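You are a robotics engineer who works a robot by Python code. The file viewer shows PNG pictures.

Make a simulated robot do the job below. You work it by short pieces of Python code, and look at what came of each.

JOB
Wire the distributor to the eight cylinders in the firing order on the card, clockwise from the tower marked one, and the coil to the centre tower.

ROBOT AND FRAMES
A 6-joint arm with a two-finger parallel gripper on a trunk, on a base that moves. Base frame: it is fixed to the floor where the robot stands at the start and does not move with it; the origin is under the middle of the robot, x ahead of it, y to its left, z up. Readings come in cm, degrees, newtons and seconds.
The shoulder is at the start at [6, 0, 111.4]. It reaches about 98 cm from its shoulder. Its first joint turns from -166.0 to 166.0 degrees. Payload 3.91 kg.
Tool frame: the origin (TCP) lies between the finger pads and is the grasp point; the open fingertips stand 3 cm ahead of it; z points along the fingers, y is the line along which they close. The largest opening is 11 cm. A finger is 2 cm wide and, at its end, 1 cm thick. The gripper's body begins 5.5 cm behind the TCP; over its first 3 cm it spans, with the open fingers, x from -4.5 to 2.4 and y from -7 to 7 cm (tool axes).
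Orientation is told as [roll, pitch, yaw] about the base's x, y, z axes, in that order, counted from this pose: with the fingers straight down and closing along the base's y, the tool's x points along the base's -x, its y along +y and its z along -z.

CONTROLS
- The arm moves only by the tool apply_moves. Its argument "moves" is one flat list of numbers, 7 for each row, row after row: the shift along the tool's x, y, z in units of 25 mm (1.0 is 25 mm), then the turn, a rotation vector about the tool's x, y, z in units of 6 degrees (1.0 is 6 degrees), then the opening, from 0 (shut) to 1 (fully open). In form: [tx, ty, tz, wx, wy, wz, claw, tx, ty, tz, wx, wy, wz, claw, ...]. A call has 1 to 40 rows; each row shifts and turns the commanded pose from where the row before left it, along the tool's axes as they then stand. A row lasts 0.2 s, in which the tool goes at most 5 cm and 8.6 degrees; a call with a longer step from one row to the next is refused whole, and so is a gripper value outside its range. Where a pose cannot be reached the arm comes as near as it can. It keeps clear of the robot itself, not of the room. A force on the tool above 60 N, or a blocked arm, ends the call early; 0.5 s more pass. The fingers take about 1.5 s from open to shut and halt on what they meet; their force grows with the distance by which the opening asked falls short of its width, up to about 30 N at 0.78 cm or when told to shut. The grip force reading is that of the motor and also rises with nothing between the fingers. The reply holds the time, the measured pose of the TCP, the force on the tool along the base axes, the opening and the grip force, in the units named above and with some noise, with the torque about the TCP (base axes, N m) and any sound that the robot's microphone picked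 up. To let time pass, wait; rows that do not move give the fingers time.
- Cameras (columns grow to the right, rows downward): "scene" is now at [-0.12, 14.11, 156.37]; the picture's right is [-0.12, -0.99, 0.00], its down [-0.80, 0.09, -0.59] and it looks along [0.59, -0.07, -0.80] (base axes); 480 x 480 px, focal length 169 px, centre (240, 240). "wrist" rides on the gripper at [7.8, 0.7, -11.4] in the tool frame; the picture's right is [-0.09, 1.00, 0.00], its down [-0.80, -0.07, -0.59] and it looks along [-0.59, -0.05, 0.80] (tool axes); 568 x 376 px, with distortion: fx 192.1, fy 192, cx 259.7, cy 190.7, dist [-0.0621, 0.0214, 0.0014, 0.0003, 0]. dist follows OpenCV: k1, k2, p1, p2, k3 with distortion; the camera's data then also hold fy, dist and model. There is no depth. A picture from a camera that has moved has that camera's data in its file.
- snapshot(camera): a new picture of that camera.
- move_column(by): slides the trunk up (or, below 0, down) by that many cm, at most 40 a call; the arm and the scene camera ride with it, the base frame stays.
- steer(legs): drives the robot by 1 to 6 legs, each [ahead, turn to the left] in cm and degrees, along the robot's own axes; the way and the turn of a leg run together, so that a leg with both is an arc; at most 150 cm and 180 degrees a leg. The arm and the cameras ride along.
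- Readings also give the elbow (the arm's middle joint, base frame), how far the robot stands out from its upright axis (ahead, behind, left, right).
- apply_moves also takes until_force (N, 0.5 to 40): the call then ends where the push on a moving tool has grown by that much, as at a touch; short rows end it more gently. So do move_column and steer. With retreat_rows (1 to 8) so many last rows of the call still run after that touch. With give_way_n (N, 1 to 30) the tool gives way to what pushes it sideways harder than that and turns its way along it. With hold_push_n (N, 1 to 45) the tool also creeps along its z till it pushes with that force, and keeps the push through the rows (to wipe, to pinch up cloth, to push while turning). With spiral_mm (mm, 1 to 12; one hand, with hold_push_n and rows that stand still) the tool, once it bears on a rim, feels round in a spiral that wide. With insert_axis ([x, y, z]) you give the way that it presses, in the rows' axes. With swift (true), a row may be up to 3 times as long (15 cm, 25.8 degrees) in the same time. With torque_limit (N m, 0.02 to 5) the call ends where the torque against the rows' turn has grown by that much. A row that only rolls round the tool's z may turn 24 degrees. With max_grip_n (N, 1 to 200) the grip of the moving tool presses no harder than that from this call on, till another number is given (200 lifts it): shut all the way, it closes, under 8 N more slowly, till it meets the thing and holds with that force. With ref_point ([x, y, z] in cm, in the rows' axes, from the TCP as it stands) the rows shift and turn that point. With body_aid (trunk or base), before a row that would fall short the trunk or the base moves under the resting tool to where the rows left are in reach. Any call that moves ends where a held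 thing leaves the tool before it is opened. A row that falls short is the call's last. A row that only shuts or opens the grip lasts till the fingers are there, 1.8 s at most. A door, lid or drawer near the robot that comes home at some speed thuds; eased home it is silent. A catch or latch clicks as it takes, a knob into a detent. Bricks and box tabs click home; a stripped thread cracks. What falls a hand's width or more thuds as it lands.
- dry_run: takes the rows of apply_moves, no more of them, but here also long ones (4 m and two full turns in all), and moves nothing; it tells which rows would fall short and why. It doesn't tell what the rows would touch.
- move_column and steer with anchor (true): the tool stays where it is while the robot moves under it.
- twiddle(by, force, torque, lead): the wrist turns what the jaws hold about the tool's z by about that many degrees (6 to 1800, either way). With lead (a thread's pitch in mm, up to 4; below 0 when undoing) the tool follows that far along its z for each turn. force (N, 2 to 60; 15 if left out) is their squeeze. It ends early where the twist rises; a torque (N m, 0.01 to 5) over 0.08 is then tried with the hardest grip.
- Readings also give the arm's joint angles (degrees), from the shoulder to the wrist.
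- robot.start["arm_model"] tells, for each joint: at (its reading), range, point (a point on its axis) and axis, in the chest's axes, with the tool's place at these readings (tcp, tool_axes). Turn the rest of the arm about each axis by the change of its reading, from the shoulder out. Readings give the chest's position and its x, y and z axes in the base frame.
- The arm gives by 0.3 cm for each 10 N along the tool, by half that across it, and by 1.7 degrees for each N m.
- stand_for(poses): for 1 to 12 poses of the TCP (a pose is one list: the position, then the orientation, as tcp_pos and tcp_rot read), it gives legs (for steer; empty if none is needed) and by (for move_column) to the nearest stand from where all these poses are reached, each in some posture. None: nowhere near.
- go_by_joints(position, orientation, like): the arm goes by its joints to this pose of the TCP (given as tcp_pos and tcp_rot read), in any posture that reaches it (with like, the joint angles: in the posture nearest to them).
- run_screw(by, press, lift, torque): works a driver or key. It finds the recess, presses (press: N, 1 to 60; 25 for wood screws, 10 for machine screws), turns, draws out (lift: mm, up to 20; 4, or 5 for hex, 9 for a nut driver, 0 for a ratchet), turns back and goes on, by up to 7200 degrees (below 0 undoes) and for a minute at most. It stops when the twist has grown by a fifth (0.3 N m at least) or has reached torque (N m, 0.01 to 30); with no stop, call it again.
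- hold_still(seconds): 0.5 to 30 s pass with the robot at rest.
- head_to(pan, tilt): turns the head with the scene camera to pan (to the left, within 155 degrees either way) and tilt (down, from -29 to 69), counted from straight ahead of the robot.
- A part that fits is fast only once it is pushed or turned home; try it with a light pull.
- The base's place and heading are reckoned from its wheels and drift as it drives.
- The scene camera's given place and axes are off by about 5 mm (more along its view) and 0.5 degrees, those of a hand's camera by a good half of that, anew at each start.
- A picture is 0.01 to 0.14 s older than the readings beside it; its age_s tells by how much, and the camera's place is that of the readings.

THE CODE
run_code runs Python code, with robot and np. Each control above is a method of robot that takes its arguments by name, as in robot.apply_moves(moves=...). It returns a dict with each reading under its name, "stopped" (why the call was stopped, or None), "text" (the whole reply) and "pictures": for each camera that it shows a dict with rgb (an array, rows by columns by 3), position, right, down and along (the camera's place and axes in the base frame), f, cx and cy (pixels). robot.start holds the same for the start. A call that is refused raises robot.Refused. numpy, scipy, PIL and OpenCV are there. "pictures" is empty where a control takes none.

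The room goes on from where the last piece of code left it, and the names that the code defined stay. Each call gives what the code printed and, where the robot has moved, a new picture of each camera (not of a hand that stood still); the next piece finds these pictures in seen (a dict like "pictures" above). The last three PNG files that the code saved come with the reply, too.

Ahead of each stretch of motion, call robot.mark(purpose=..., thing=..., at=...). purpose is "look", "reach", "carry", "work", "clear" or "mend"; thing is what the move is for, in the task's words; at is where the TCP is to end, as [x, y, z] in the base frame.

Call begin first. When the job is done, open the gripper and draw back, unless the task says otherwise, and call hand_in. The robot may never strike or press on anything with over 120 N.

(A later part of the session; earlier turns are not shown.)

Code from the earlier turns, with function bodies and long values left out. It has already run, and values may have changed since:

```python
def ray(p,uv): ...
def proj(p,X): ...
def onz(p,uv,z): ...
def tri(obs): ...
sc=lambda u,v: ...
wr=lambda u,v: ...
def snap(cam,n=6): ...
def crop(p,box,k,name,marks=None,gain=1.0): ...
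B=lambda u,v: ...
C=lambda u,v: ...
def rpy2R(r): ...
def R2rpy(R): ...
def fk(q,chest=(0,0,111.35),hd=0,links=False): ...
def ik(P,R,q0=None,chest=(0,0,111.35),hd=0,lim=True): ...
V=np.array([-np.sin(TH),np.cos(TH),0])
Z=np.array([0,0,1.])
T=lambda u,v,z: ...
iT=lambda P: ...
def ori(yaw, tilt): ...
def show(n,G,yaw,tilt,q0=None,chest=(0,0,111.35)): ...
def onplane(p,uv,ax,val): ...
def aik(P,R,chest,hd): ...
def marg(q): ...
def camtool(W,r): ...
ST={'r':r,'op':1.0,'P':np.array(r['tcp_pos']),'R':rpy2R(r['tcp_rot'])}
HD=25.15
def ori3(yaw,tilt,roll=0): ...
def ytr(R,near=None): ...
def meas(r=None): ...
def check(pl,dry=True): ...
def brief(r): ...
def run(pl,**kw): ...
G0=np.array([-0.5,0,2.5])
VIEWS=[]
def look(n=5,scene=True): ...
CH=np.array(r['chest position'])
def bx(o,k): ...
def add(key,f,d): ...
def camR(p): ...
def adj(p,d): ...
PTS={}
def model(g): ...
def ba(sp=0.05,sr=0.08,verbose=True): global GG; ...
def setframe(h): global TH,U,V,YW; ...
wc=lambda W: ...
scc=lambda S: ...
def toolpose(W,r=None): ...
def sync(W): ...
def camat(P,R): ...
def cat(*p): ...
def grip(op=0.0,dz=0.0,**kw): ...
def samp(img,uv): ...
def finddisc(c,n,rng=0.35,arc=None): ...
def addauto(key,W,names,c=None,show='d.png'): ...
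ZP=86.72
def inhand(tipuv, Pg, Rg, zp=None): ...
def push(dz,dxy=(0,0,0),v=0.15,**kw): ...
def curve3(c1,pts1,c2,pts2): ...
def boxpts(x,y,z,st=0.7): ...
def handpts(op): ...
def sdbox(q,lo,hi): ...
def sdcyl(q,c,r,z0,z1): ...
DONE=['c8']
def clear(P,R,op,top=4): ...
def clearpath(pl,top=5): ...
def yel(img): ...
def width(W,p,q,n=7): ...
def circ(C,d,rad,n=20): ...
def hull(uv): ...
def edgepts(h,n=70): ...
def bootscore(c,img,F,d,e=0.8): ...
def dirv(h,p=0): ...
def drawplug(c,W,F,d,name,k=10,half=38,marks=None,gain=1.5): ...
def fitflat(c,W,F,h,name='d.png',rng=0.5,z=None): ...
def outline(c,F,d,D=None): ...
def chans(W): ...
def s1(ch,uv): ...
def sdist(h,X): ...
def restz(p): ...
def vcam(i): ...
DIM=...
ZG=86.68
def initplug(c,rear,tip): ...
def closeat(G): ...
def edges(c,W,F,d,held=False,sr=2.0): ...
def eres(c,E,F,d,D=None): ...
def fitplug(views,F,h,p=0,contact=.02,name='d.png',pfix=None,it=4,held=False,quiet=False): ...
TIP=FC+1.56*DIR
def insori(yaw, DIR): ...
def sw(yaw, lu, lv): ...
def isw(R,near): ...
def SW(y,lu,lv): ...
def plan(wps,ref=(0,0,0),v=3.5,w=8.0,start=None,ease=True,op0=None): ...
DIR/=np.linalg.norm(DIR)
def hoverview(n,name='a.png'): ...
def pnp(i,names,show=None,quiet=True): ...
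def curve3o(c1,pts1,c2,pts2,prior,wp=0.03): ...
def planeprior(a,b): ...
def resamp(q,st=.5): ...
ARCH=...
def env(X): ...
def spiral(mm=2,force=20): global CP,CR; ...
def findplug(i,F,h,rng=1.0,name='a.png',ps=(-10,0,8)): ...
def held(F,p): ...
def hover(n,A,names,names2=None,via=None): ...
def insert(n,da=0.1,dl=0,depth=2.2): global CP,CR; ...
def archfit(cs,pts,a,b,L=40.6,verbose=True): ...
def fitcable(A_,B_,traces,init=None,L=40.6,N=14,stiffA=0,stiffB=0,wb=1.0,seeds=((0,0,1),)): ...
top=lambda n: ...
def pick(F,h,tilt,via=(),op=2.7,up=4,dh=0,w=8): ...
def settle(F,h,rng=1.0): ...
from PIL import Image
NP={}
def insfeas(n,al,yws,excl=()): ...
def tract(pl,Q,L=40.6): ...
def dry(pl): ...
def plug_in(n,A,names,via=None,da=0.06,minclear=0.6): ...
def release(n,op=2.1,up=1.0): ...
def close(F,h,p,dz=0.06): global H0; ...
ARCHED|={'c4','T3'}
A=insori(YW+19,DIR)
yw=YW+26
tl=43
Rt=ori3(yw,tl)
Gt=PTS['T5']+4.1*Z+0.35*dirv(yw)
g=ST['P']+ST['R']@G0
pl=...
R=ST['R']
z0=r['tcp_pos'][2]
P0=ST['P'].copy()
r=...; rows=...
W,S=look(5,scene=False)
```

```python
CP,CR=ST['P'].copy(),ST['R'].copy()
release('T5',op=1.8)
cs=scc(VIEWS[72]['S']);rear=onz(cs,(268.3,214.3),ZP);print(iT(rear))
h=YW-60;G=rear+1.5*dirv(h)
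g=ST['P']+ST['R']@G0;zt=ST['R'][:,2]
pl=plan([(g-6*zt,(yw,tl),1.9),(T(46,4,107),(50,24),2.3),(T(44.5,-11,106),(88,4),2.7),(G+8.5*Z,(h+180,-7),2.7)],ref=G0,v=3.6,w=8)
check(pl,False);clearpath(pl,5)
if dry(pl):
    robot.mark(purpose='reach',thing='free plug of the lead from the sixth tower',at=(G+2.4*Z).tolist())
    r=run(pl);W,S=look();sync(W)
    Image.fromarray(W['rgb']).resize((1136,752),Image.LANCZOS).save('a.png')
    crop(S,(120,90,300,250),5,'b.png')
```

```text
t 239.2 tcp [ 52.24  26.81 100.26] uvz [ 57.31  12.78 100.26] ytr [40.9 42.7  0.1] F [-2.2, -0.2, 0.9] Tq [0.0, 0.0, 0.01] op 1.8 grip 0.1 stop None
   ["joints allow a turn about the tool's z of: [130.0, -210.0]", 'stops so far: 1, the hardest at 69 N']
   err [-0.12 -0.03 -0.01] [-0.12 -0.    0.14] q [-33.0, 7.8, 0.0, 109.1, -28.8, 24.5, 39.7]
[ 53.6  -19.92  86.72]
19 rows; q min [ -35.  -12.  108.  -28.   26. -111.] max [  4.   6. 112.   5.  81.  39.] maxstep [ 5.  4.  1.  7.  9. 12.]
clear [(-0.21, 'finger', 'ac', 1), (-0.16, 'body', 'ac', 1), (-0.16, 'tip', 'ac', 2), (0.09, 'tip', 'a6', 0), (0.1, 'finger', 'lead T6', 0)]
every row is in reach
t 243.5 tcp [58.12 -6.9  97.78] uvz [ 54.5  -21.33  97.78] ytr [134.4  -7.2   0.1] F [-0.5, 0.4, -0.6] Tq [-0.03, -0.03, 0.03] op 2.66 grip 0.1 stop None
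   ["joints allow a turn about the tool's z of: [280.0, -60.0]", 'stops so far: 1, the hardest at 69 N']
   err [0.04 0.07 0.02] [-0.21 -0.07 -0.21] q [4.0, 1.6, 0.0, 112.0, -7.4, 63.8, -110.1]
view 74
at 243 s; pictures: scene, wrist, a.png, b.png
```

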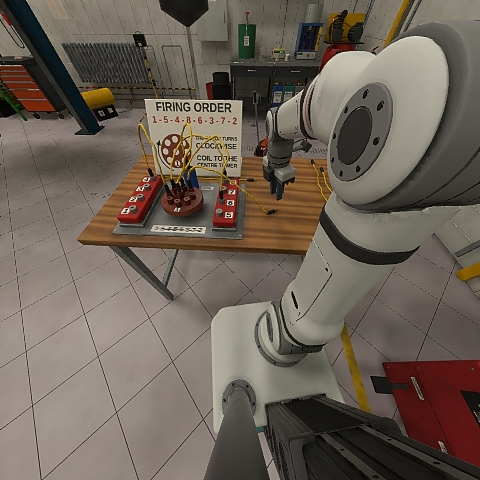

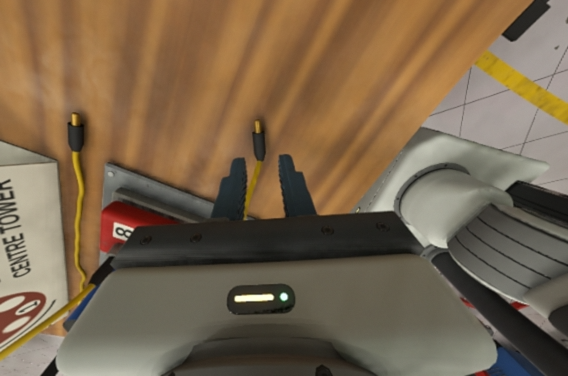

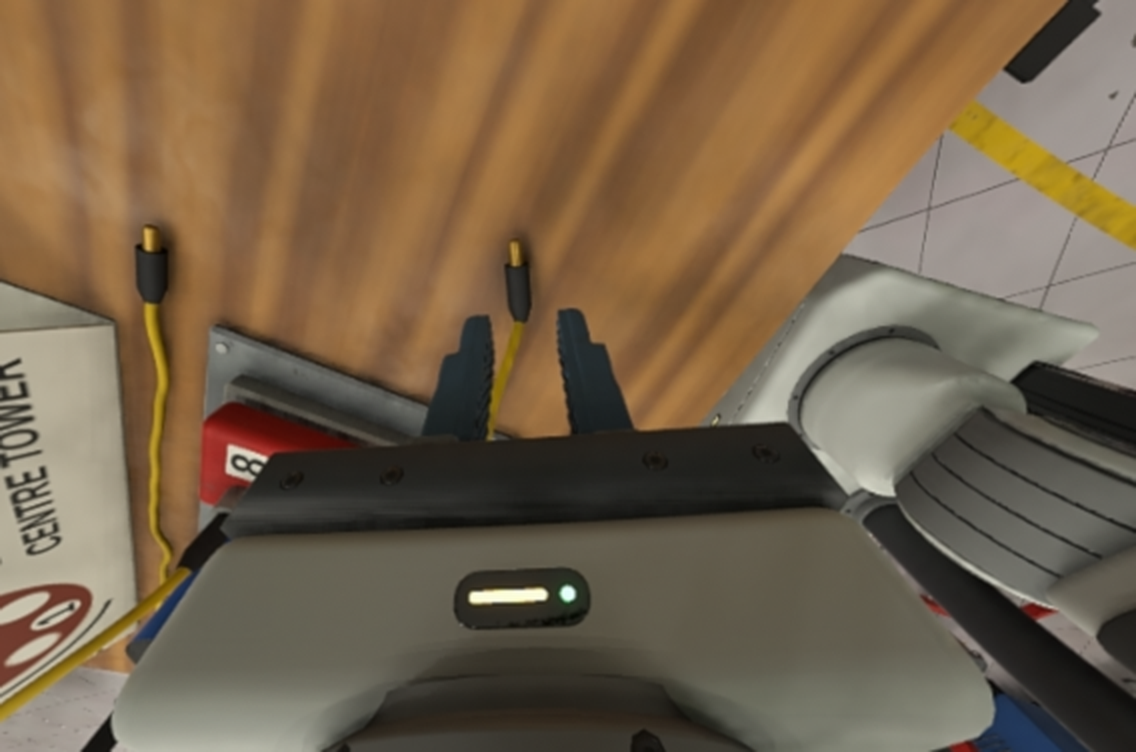

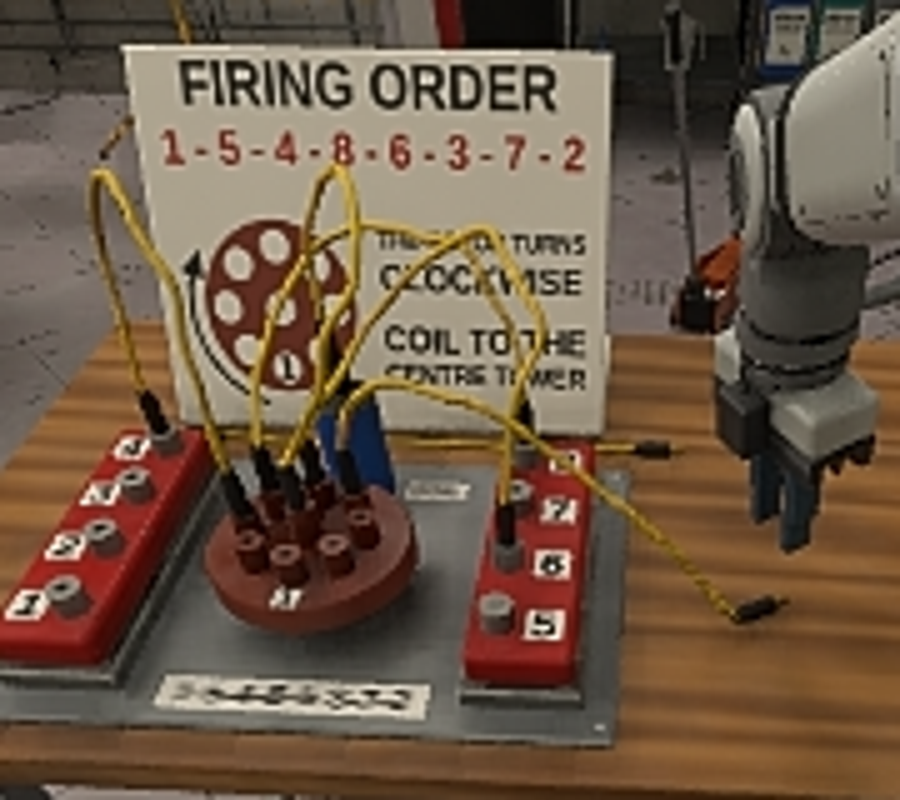

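```python
c,Wv=vcam(-1);F,h=initplug(c,(259.8,160),(257.5,119.5));F,h,p=findplug(-1,F,h,ps=(0,-10));print(iT(F),h-YW,p)
insfeas('c3',57,(-25,-15,-5,5))
G=F-1.92*dirv(h);G[2]=ZG+.18;y=h+180
pl=plan([(G+[0,0,3.5],(y,-9),2.7),(G+[0,0,0.5],(y,-15),2.7),(G,(y,-33),2.7)],ref=G0,v=3.5,w=8)
check(pl,False);clearpath(pl)
robot.mark(purpose='reach',thing='free plug of the lead from the sixth tower',at=pl['ps'][-1][0].tolist())
r=run(pl)
if not r['stopped']: F,h,p=settle(F,h)
```

```text
plug front [ 55.57 -22.42  87.05] heading from u -60.8 pitch -7.5 above rest 0.01 rms 0.281 [96]
plug front [ 55.57 -22.41  87.05] heading from u -60.8 pitch -7.3 above rest 0.01 rms 0.281 [96]
[ 55.57 -22.41  87.05] -60.79317449864183 -7.334881089531872
c3 al 57 yaw -25 [(1.87, 'cam', 'bankL'), (2.3, 'tip', 'bankL'), (2.52, 'finger', 'c2'), (2.66, 'tip', 'c2')] [-54.  45.  63. -58.  80. 104.]
c3 al 57 yaw -15 [(1.8, 'cam', 'bankL'), (2.3, 'tip', 'bankL'), (2.7, 'finger', 'c2'), (2.81, 'tip', 'c2')] [-54.  39.  73. -62.  69. 103.]
c3 al 57 yaw -5 [(1.8, 'cam', 'bankL'), (2.3, 'cam', 'c1'), (2.3, 'tip', 'bankL'), (2.8, 'finger', 'c2')] [-53.  34.  81. -65.  59. 102.]
c3 al 57 yaw 5 [(1.81, 'cam', 'bankL'), (2.3, 'cam', 'c1'), (2.3, 'tip', 'bankL'), (2.8, 'finger', 'c2')] [-51.  30.  89. -70.  48. 101.]
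7 rows; q min [ -10.    3.  113.  -44.   49. -109.] max [  4.   7. 126.  -8.  62. -69.] maxstep [ 4.  2.  4. 10.  6. 10.]
clear [(0.25, 'tip', 'table', 6), (2.6, 'finger', 'table', 6), (2.79, 'body', 'bankR', 6), (4.25, 'body', 'plate', 6), (5.11, 'wrist', 'a6', 6)]
t 245.3 tcp [57.33 -5.7  89.29] uvz [ 54.04 -19.97  89.29] ytr [133.9 -32.9  -0.3] F [-0.5, 0.0, -0.8] Tq [-0.04, 0.0, -0.02] op 2.66 grip 0.0 stop None
   ["joints allow a turn about the tool's z of: [240.0, -100.0]", 'stops so far: 1, the hardest at 69 N']
   err [-0.12 -0.08  0.06] [ 0.3  -0.17  0.11] q [-10.1, 6.3, 0.0, 126.6, -43.9, 50.6, -68.8]
view 75
plug front [ 55.54 -22.36  86.7 ] heading from u -60.5 pitch 1.1 above rest -0.02 rms 0.241 [106]
G0 [ 54.58 -20.73  86.87] wanted [ 54.6  -20.68  86.7 ]
at 246 s; pictures: scene, wrist, a.png
```

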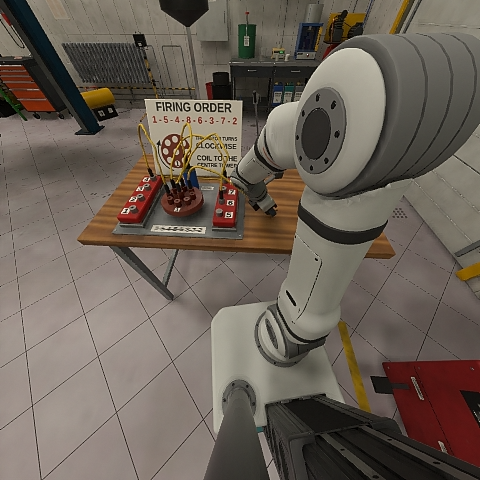

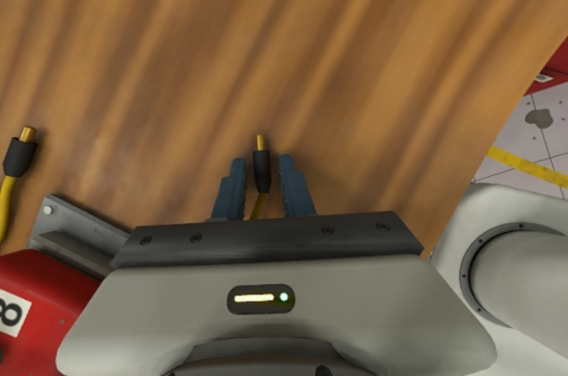

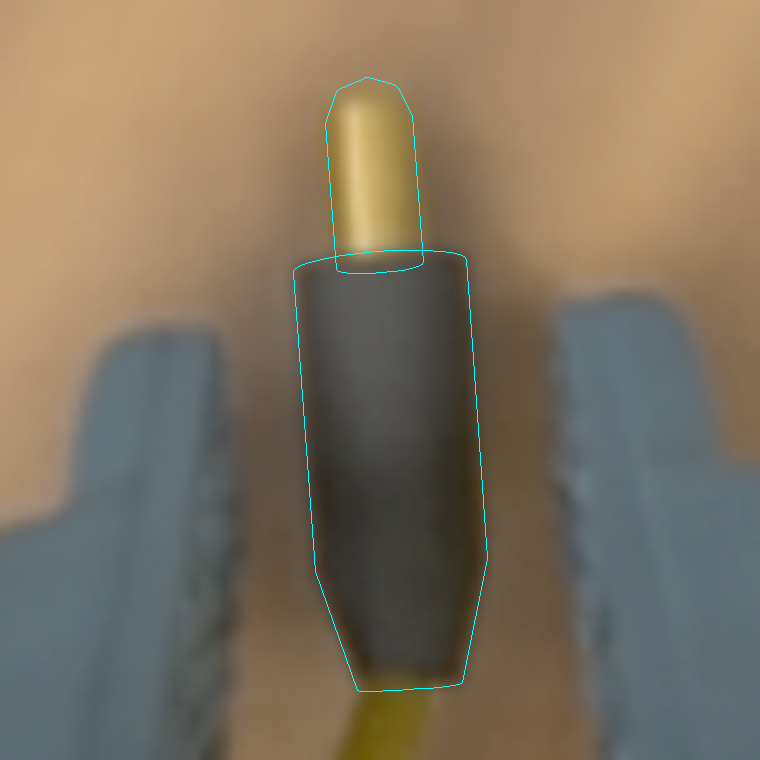

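```python
okc=close(F,h,0);print(okc)
A=insori(YW-20,DIR)
LP=PTS['c3']+6.5*Z-1.0*dirv(A[0])
pl=plan([(T(54,-20,92),(130,-24)),(T(47.5,-13,104),(105,-6)),(T(42.5,3,110.5),(60,12)),(T(42.5,19,110.5),(16,32)),(T(50,30,106),(-3,42)),(LP,(A[0],46,0))],ref=G0,v=4.0,w=8.2)
check(pl,False);clearpath(pl,6)
if okc and dry(pl):
    robot.mark(purpose='carry',thing='plug of the sixth tower lead to cylinder 3',at=(PTS['c3']+0.55*Z-ori3(*A)@TIP).tolist())
    r=run(pl);W,S=look();sync(W)
    c=camat(ST['P'],ST['R'])
    nm=['T1','T2','T7','T8','c1','c2','c3','c5','c7']
    crop(W,(30,0,370,260),4,'b.png',marks=proj(c,[PTS[n] for n in nm]),gain=1.4)
    crop(S,(100,90,280,250),5,'c.png')
```

```text
t 246.2 tcp [57.31 -5.61 89.14] uvz [ 54.05 -19.87  89.14] ytr [134.  -32.8  -0.3] F [0.4, -0.6, 1.4] Tq [0.02, 0.0, -0.01] op 1.35 grip 29.7 stop None
   ["joints allow a turn about the tool's z of: [240.0, -100.0]", 'stops so far: 1, the hardest at 69 N']
   err [-0.08 -0.02  0.03] [0.02 0.06 0.05] q [-10.1, 6.5, 0.0, 126.5, -43.9, 50.5, -68.8]
view 76
held shift [-0.09 -0.03] FC [ 1.04 -0.03  3.55] DIR [0.84 0.   0.54] alpha 57.2 face beyond finger corner 0.38 axis over low corner 0.55
True
25 rows; q min [-60. -10.  58. -47.  53. -85.] max [ -6.  40. 124.   3.  86.  91.] maxstep [ 5.  8.  8. 11.  7. 14.]
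clear [(2.12, 'tip', 'table', 0), (4.0, 'body', 'bankR', 0), (4.56, 'finger', 'table', 0), (5.19, 'tip', 'c3', 24), (5.65, 'body', 'a6', 2), (5.77, 'wrist', 'a6', 0)]
every row is in reach
t 251.8 tcp [ 47.48  43.42 101.69] uvz [ 56.89  30.05 101.69] ytr [-5.6 45.8 -0.1] F [0.2, 0.5, -0.9] Tq [0.02, 0.02, -0.01] op 1.35 grip 30.4 stop None
   ["joints allow a turn about the tool's z of: [80.0, -260.0]", 'stops so far: 1, the hardest at 69 N']
   err [ 0.03  0.17 -0.18] [-0.05  0.21 -0.17] q [-52.4, 40.4, 0.0, 58.1, -46.4, 79.2, 91.3]
view 77
at 252 s; pictures: scene, wrist, a.png, b.png, c.png
```

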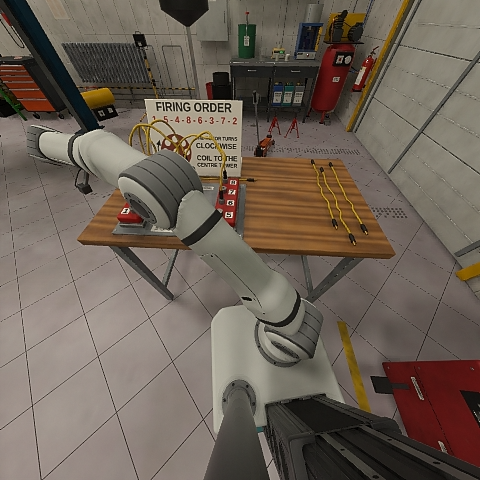

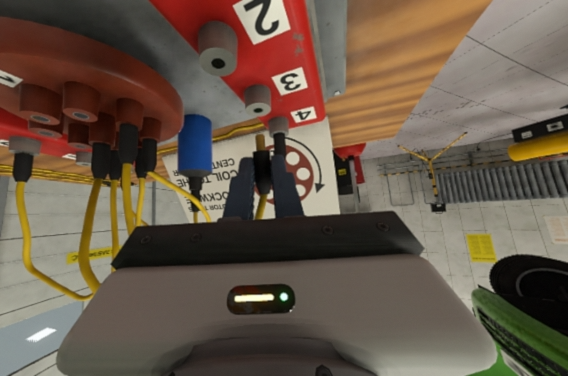

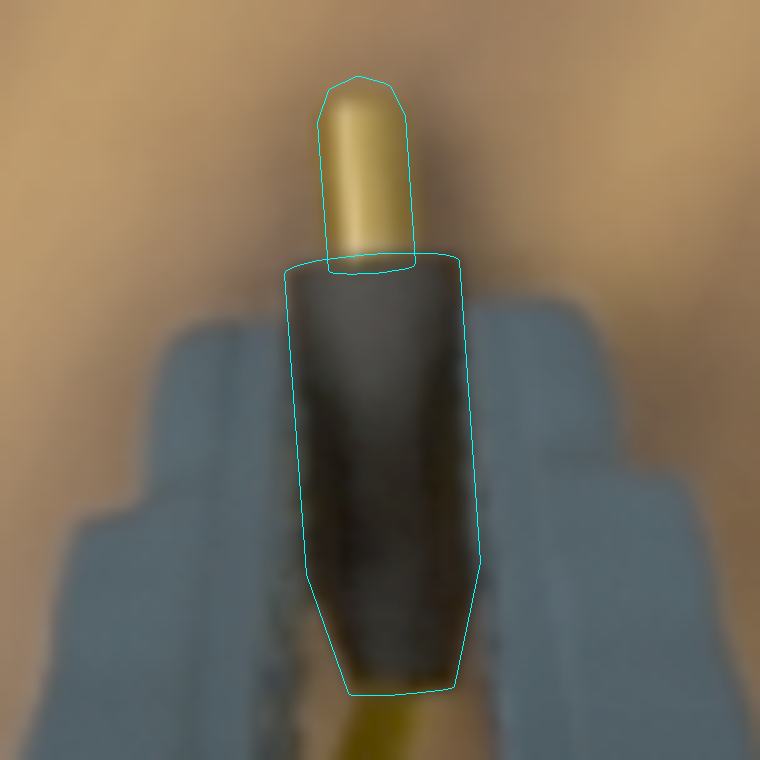

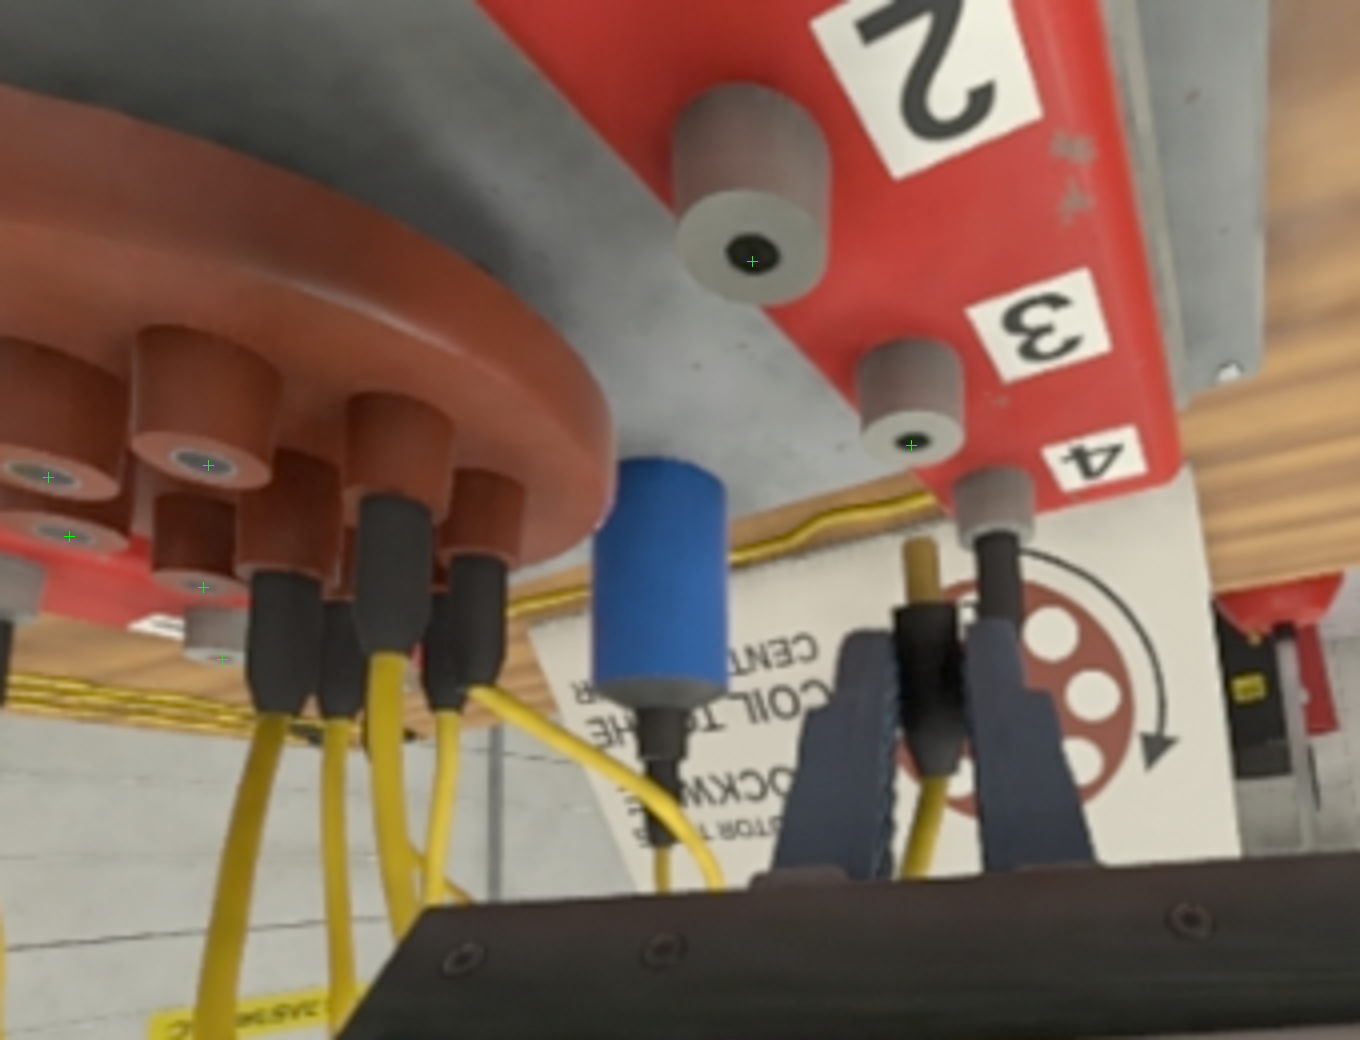

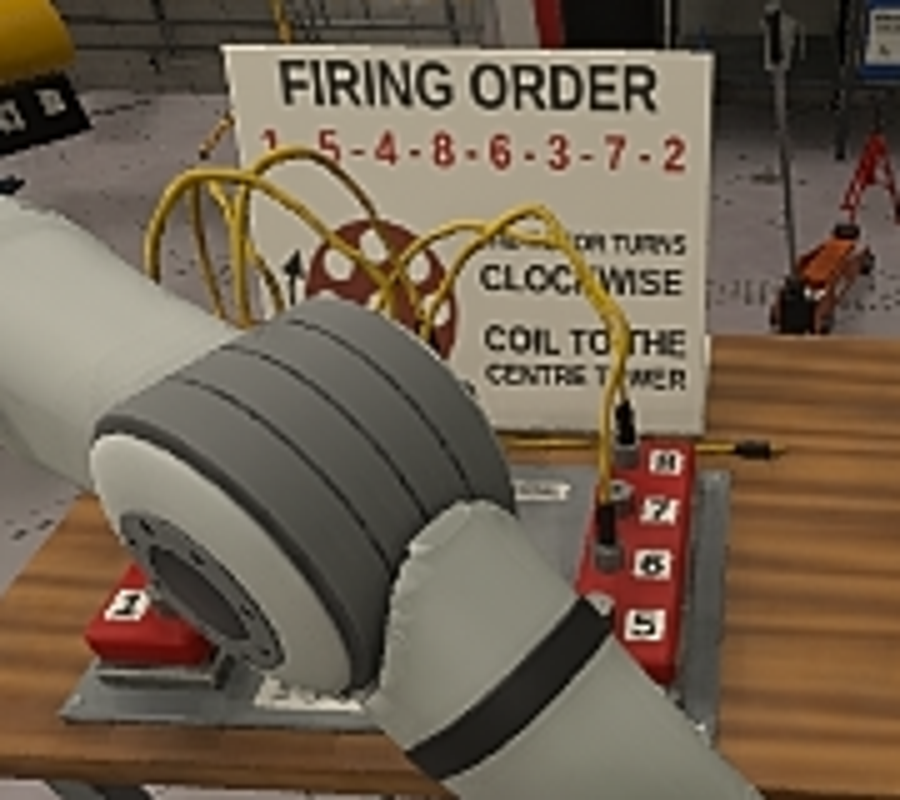

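```python
ok=plug_in('c3',A,['T1','T2','T8','c2','c3'],da=0.14)
```

```text
pnp shift uvz [ 0.11 -0.08  0.01] [ 0.04 -0.   -0.04] {'T1': 0.0, 'T2': 0.1, 'T8': 3.5, 'c2': 0.1, 'c3': 0.1}
4 rows; q min [-54.  40.  60. -59.  76.  93.] max [-53.  41.  66. -49.  78. 102.] maxstep [1. 0. 3. 5. 1. 4.]
clear [(2.49, 'tip', 'c3', 3), (3.92, 'cam', 'bankL', 3), (4.32, 'finger', 'c3', 3), (4.49, 'tip', 'bankL', 3), (4.51, 'finger', 'c2', 3)]
t 253.1 tcp [48.28 43.14 98.99] uvz [57.6  29.58 98.99] ytr [-5.2 57.7 -0.2] F [-0.3, -0.6, -0.3] Tq [0.0, 0.01, 0.0] op 1.35 grip 29.7 stop None
   ["joints allow a turn about the tool's z of: [70.0, -270.0]", 'stops so far: 1, the hardest at 69 N']
   err [-0.02 -0.02  0.09] [-0.26 -0.45  0.16] q [-54.0, 41.0, 0.0, 66.5, -59.9, 76.2, 101.8]
view 78
tip - socket [ 0.13 -0.05  0.55]
read [ 0.12 -0.17  0.69]
t 254.5 tcp [48.15 43.27 97.62] uvz [57.5  29.74 97.62] ytr [-5.  57.7  0. ] F [1.0, 2.8, 3.1] Tq [0.12, -0.05, 0.08] op 1.35 grip 30.2 stop None
   ["joints allow a turn about the tool's z of: [60.0, -270.0]", 'stops so far: 1, the hardest at 69 N']
   err [-0.15  0.11  0.27] [-0.04 -0.47  0.4 ] q [-54.1, 41.3, 0.0, 67.8, -60.5, 75.2, 103.6]
tip [ 0.05  0.1  -0.71]
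t 256.2 tcp [48.09 43.22 96.7 ] uvz [57.43 29.7  96.7 ] ytr [-5.  58.3  0.3] F [-0.1, 3.1, 14.9] Tq [-0.01, -0.26, 0.09] op 1.35 grip 30.2 stop None
   ["joints allow a turn about the tool's z of: [60.0, -270.0]", 'heard: snap', 'stops so far: 1, the hardest at 69 N']
   err [-0.21  0.06  1.05] [ 0.22 -1.1   0.41] q [-54.2, 41.9, 0.0, 68.8, -61.4, 74.6, 105.4]
tip [ 0.03  0.08 -1.6 ]
SNAP
view 79
tip - socket [ 0.04  0.02 -1.57]
at 256 s; pictures: scene, wrist, a.png, b.png, c.png
```

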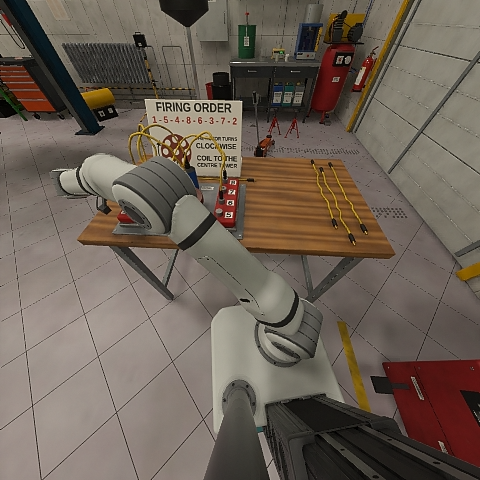

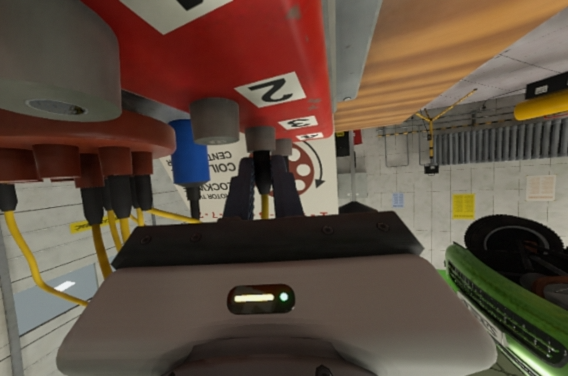

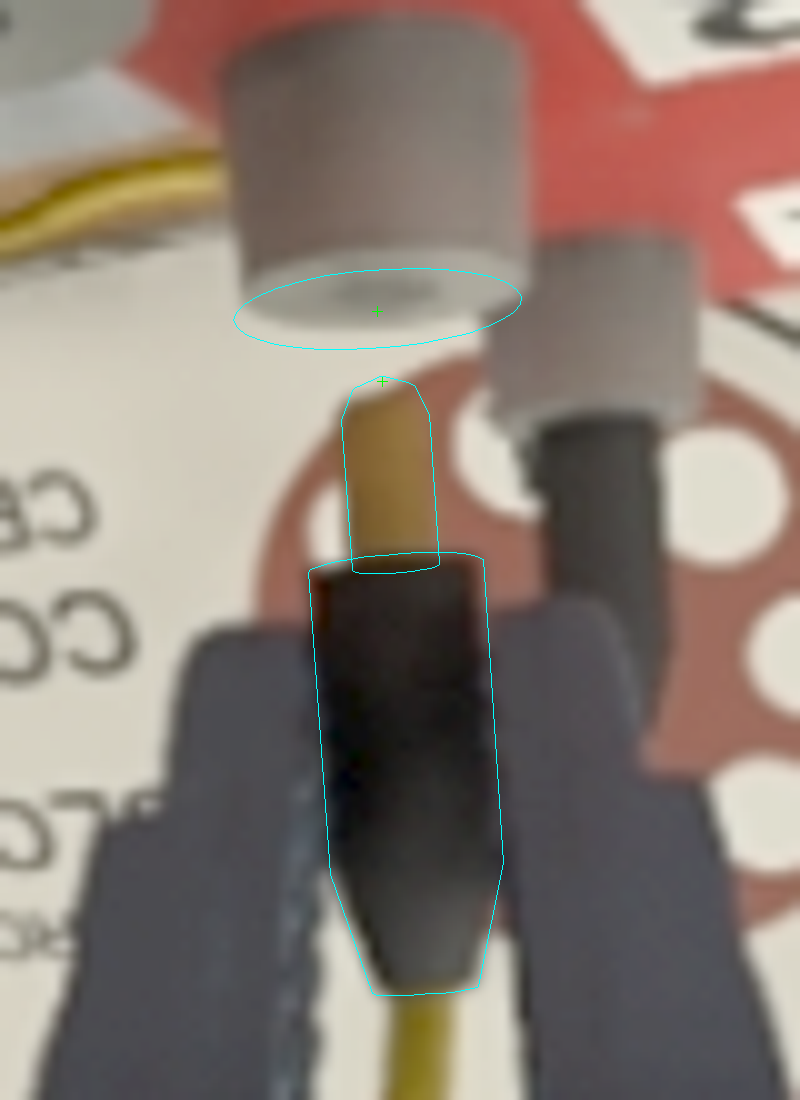

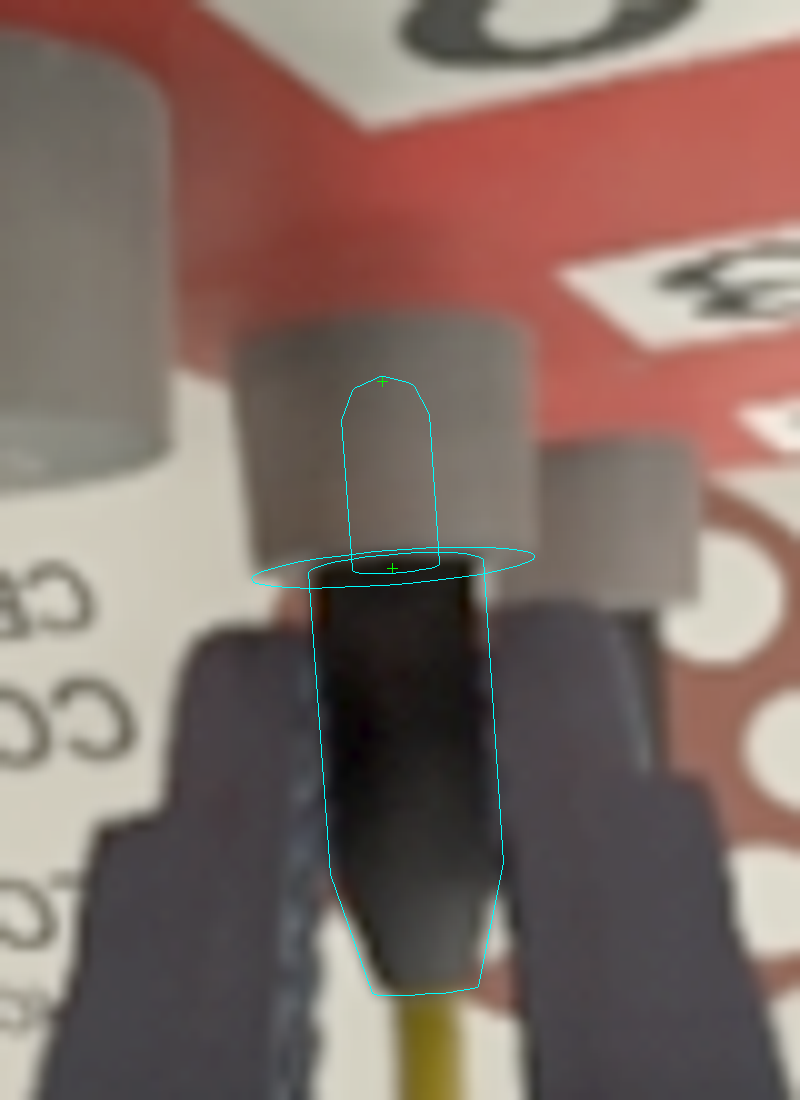

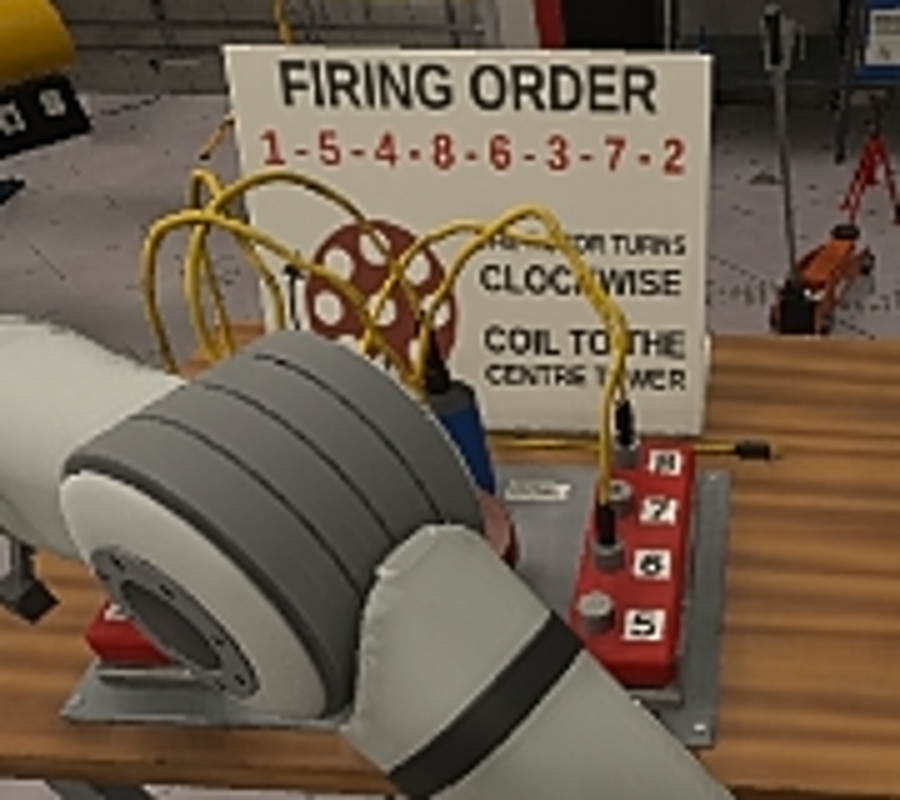

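```python
def pick(F,h,tilt,via=(),op=2.7,up=4,dh=0,w=8):
    G=F-1.92*dirv(h);G[2]=ZG+.28;y=h+dh+180;y+=360*round((ST['yaw']-y)/360) if not via else 360*round(((via[-1][1][1] if isinstance(via[-1][1][0],str) else via[-1][1][0])-y)/360)
    pl=plan(list(via)+[(G+[0,0,up],(y,-tilt+3),op),(G,(y,-tilt),op)],ref=G0,v=4,w=w);check(pl,False);clearpath(pl);return pl
release('c3')
g=ST['P']+ST['R']@G0
F6,h6=NP['L6']
via=[(g-5*ST['R'][:,2]-[0,0,.7],(A[0],A[1]),2.1),(T(46,32,100),(-4,50),2.1),(T(39.5,18,103),(3,22),2.4),(T(40,-10,103),(10,-12),2.8),(T(47,-38,95),(13,-28),2.8)]
pl=pick(F6,h6,35,via=via,op=2.8)
if dry(pl):
    robot.mark(purpose='reach',thing='near plug of the next lead',at=pl['ps'][-1][0].tolist())
    r=run(pl)
    if not r['stopped']:
        F,h,p=settle(F6,h6)
        S=snap('scene',8);VIEWS[-1]['S']=S
        crop(S,(110,100,260,230),7,'b.png')
```

```text
t 257.0 tcp [48.23 43.21 96.79] uvz [57.56 29.66 96.79] ytr [-5.  57.3 -0.2] F [0.4, -0.9, -0.3] Tq [0.02, -0.04, -0.01] op 2.07 grip 0.0 stop None
   ["joints allow a turn about the tool's z of: [60.0, -270.0]", 'stops so far: 1, the hardest at 69 N']
   err [-0.07  0.05  0.14] [-0.22 -0.05  0.36] q [-53.9, 41.6, 0.0, 68.5, -60.3, 74.6, 104.1]
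28 rows; q min [-65. -10.  67. -60.  74. -20.] max [ 34.  41. 112.   5.  93. 104.] maxstep [7. 7. 7. 7. 3. 9.]
clear [(0.35, 'tip', 'table', 27), (0.74, 'tip', 'plug c3', 0), (1.29, 'tip', 'lead c3', 0), (1.77, 'tip', 'c3', 0), (2.54, 'tip', 'c2', 0)]
every row is in reach
t 263.1 tcp [ 60.92 -30.46  89.12] uvz [ 51.27 -44.83  89.12] ytr [ 13.1 -34.6   0. ] F [-0.3, 0.3, 0.3] Tq [0.0, -0.05, 0.01] op 2.78 grip 0.1 stop None
   ["joints allow a turn about the tool's z of: [190.0, -150.0]", 'stops so far: 1, the hardest at 69 N']
   err [-0.29  0.03 -0.17] [ 0.09 -0.39 -0.37] q [34.0, 26.9, 0.0, 97.1, -12.2, 88.6, -18.1]
view 80
plug front [ 48.57 -44.8   86.72] heading from u -181.1 pitch 1.3 above rest -0.00 rms 0.166 [105]
G0 [ 50.25 -44.85  86.72] wanted [ 50.49 -44.84  86.72]
at 263 s; pictures: scene, wrist, a.png, b.png
```

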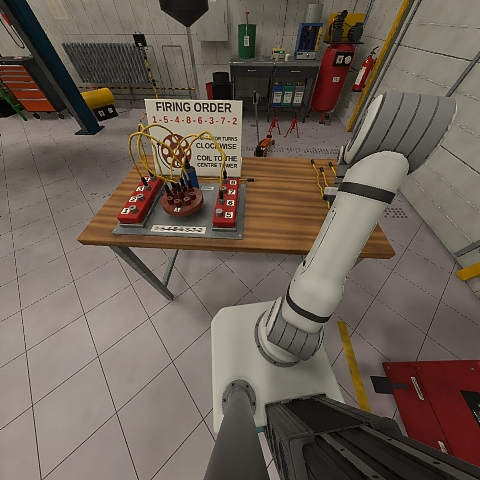

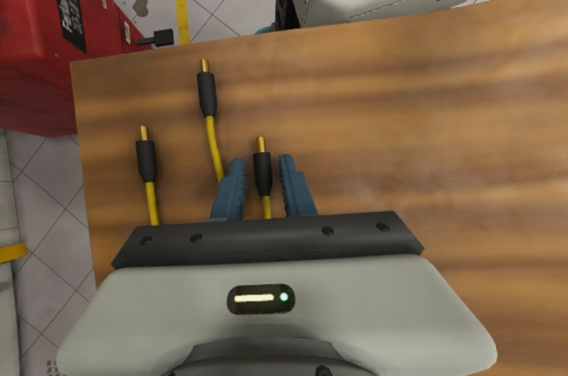

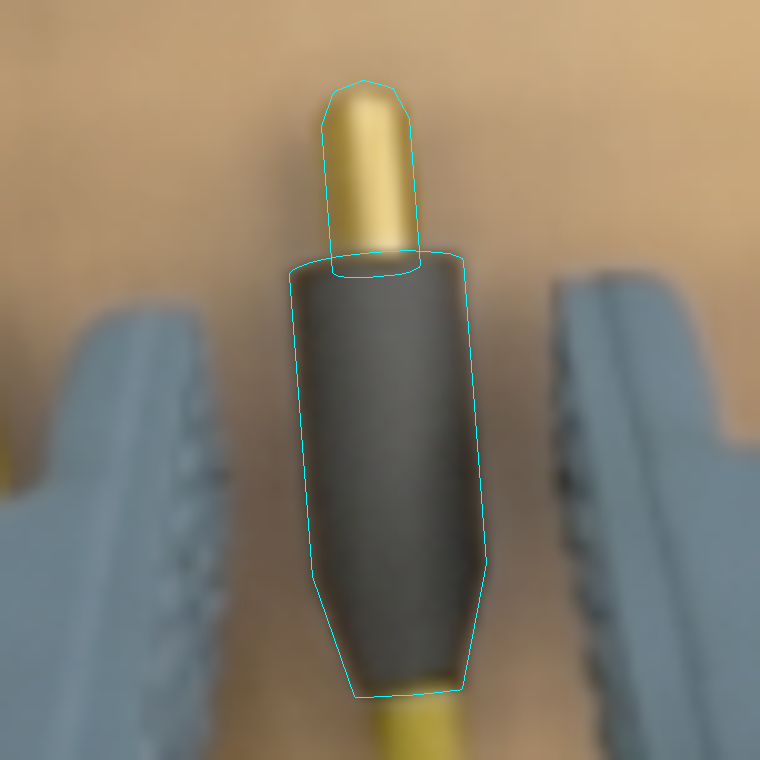

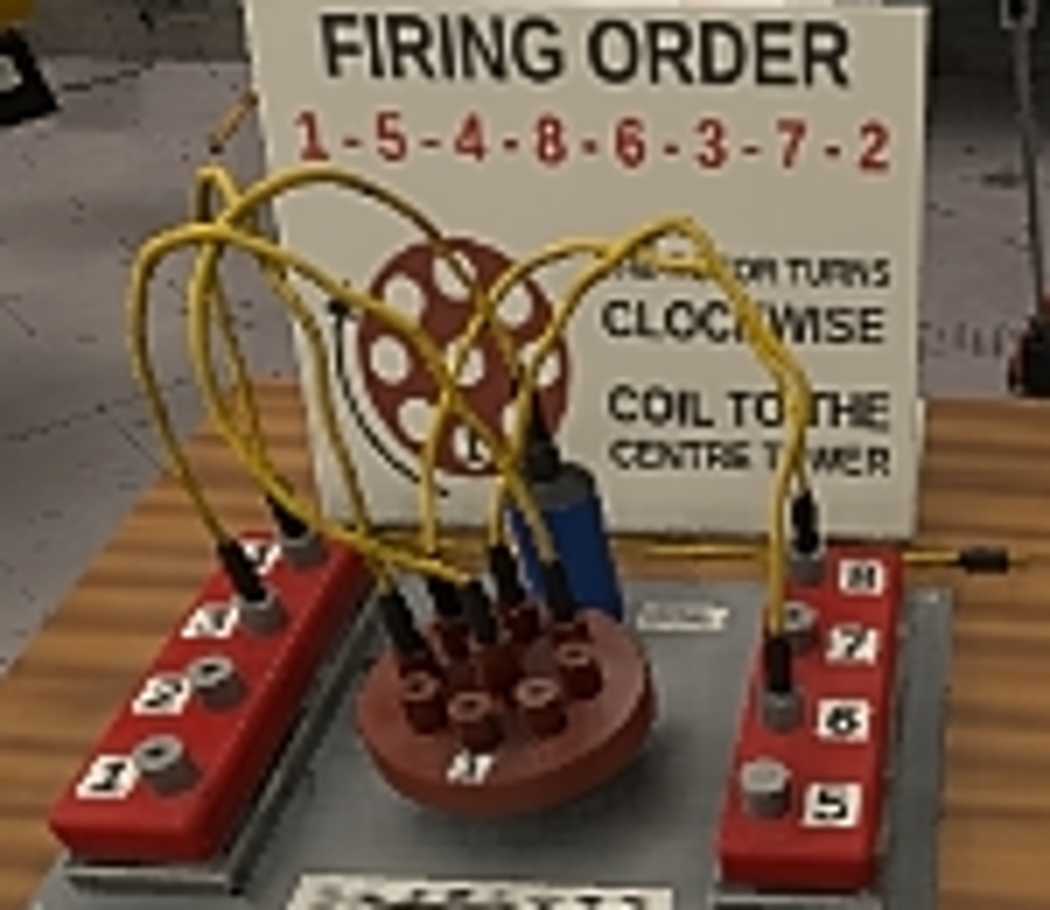

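```python
okc=close(F,h,0);print(okc)
cs=scc(VIEWS[80]['S']);cw=vcam(79)[0]
sc=lambda a:np.array(a,float)/7+[110,100]-.5
Xc=fitcable(top('TC'),top('coil'),[(cs,sc([(440,572),(380,550),(310,520),(250,465),(210,390),(197,310),(210,240),(255,195),(315,173),(380,197),(450,255),(490,315)]),.7),(cw,np.array([(97,235),(103,260),(108,275)]),3),(cw,np.array([(194,222)]),2)],N=16,stiffA=0,stiffB=1,seeds=((0,1,1),(-.5,.6,1)))
X3=fitcable(top('T6'),top('c3'),[(cs,sc([(540,540),(505,470),(460,400),(410,330),(340,285),(270,250),(205,232),(155,250),(135,300),(150,385),(185,470),(215,525)]),.7),(cw,np.array([(111,220),(117,243)]),3),(cw,np.array([(264,200),(265,217)]),2)],N=16,stiffA=1,stiffB=1,seeds=((0,0,1),(-.5,0,1)))
ARCH['ac']=resamp(iT(Xc));ARCH['a3']=resamp(iT(X3));ARCHED|={'c3','T6'}
for yw in (4,12,20):
    A=insori(YW+yw,DIR);R=ori3(*A);P=PTS['T7']-1.7*Z-R@TIP;print(yw,[x for x in clear(P,R,2.1,8) if x[2]!='T7'][:6],aik(P,R,CH,HD).round(0))
```

```text
t 263.8 tcp [ 61.19 -30.38  89.14] uvz [ 51.56 -44.82  89.14] ytr [ 12.9 -34.7   0.1] F [0.1, -0.7, -0.3] Tq [-0.01, 0.05, 0.0] op 1.34 grip 30.4 stop None
   ["joints allow a turn about the tool's z of: [190.0, -150.0]", 'stops so far: 1, the hardest at 69 N']
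   err [0.05 0.06 0.06] [ 0.01  0.13 -0.12] q [33.8, 27.2, 0.0, 96.6, -12.2, 88.9, -18.0]
view 81
held shift [-0.04  0.02] FC [1.02 0.02 3.66] DIR [0.82 0.   0.57] alpha 55.3 face beyond finger corner 0.44 axis over low corner 0.52
True
cost 10.0 [[54.6, 13.5, 99.4], [53.6, 15.4, 100.8], [52.9, 17.3, 102.3], [52.3, 19.1, 104.0], [52.3, 20.5, 106.1], [52.8, 21.4, 108.5], [54.0, 21.7, 110.7], [55.6, 21.5, 112.6], [57.6, 20.8, 114.0], [59.8, 19.6, 114.6], [62.1, 18.4, 114.5], [64.1, 17.2, 113.5], [65.6, 16.2, 111.8], [66.8, 15.2, 109.8], [67.6, 14.5, 107.5], [68.1, 13.9, 105.1], [68.3, 13.5, 102.6]]
cost 7.8 [[57.7, 10.4, 98.6], [57.5, 10.8, 101.1], [57.4, 11.3, 103.6], [57.3, 12.0, 106.0], [57.4, 12.9, 108.4], [57.4, 14.2, 110.5], [57.3, 16.2, 112.1], [57.4, 18.5, 113.3], [57.7, 20.9, 113.8], [58.0, 23.4, 113.4], [58.4, 25.5, 112.0], [58.7, 27.0, 110.0], [58.9, 27.9, 107.6], [59.1, 28.5, 105.2], [59.2, 28.8, 102.6], [59.4, 28.8, 100.1], [59.8, 28.8, 97.6]]
4 [(1.05, 'tip', 'T8'), (1.41, 'tip', 'TC'), (1.65, 'tip', 'plug TC'), (1.9, 'finger', 'T8'), (1.97, 'tip', 'plug T6'), (2.08, 'finger', 'plug TC')] [-44.   5. 123. -79.  40. 110.]
12 [(0.93, 'tip', 'T8'), (1.49, 'tip', 'TC'), (1.6, 'tip', 'plug TC'), (1.9, 'finger', 'T8'), (2.12, 'tip', 'plug T6'), (2.52, 'finger', 'plug TC')] [-41.   2. 126. -84.  32. 108.]
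20 [(0.76, 'tip', 'T8'), (1.61, 'tip', 'plug TC'), (1.62, 'tip', 'TC'), (1.9, 'finger', 'T8'), (2.28, 'tip', 'plug T6'), (2.58, 'tip', 'cap')] [-38.   0. 129. -91.  23. 108.]
at 264 s; pictures: scene, wrist, a.png
```

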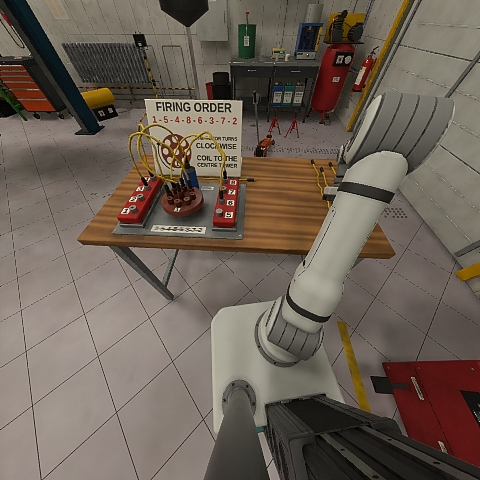

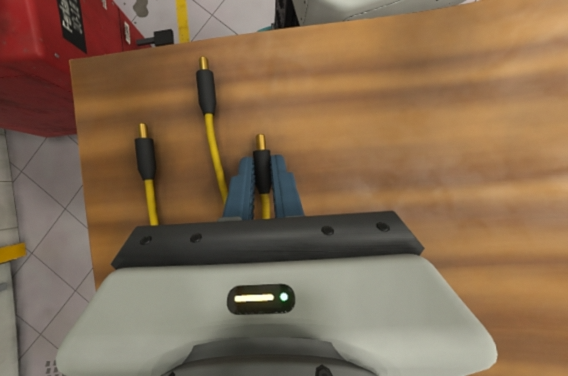

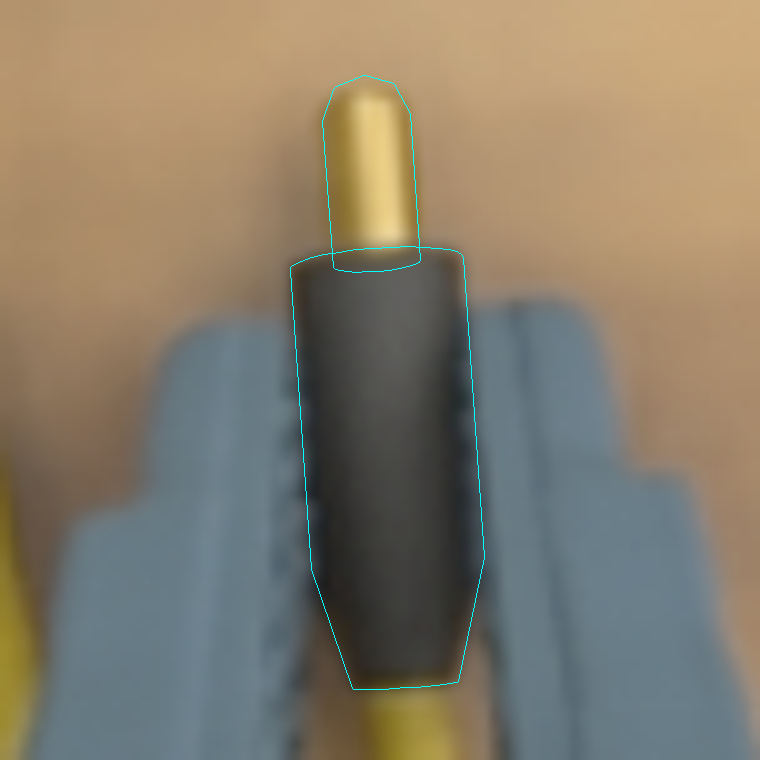

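```python
A=insori(YW+6,DIR)
LP=PTS['T7']+5.8*Z-0.8*dirv(A[0])-0.2*V
pl=plan([(T(48,-44,92),(13,-34)),(T(40,-32,101),(14,-28)),(T(39.5,-13,102),(16,-6)),(T(44.5,2,101.3),(19,24)),(LP,(A[0],46,0))],ref=G0,v=4.0,w=8)
check(pl,False);clearpath(pl,6);print(tract(pl,(92,-46))[-1])
if okc and dry(pl):
    robot.mark(purpose='carry',thing='plug to the seventh tower clockwise (cylinder 7)',at=(PTS['T7']+0.55*Z-ori3(*A)@TIP).tolist())
    r=run(pl);W,S=look();sync(W)
    c=camat(ST['P'],ST['R'])
    nm=['T1','T2','T7','T8','c1','c2','c5','c7']
    crop(W,(110,0,420,230),4,'a.png',marks=proj(c,[PTS[n] for n in nm]),gain=1.4)
    crop(S,(100,90,300,250),5,'b.png')
```

```text
20 rows; q min [-42. -15.  97. -52.  41. -19.] max [ 34.  25. 118.   2.  99.  80.] maxstep [ 8.  5.  3. 11.  7.  9.]
clear [(1.94, 'tip', 'table', 0), (2.63, 'tip', 'plug TC', 19), (2.93, 'tip', 'a3', 19), (2.95, 'tip', 'ac', 19), (3.54, 'tip', 'plug T6', 19), (4.25, 'finger', 'table', 0)]
[ 59.44 -22.94 -81.33]
every row is in reach
t 268.2 tcp [ 47.64  21.32 102.32] uvz [ 51.48   8.62 102.32] ytr [20.7 45.6  0.3] F [0.2, 0.1, -0.7] Tq [0.04, 0.07, 0.01] op 1.34 grip 29.7 stop None
   ["joints allow a turn about the tool's z of: [90.0, -250.0]", 'stops so far: 1, the hardest at 69 N']
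   err [-0.18 -0.05  0.17] [0.12 0.47 0.09] q [-41.6, 0.1, 0.0, 116.2, -51.6, 40.8, 79.7]
view 82
at 270 s; pictures: scene, wrist, a.png, b.png
```

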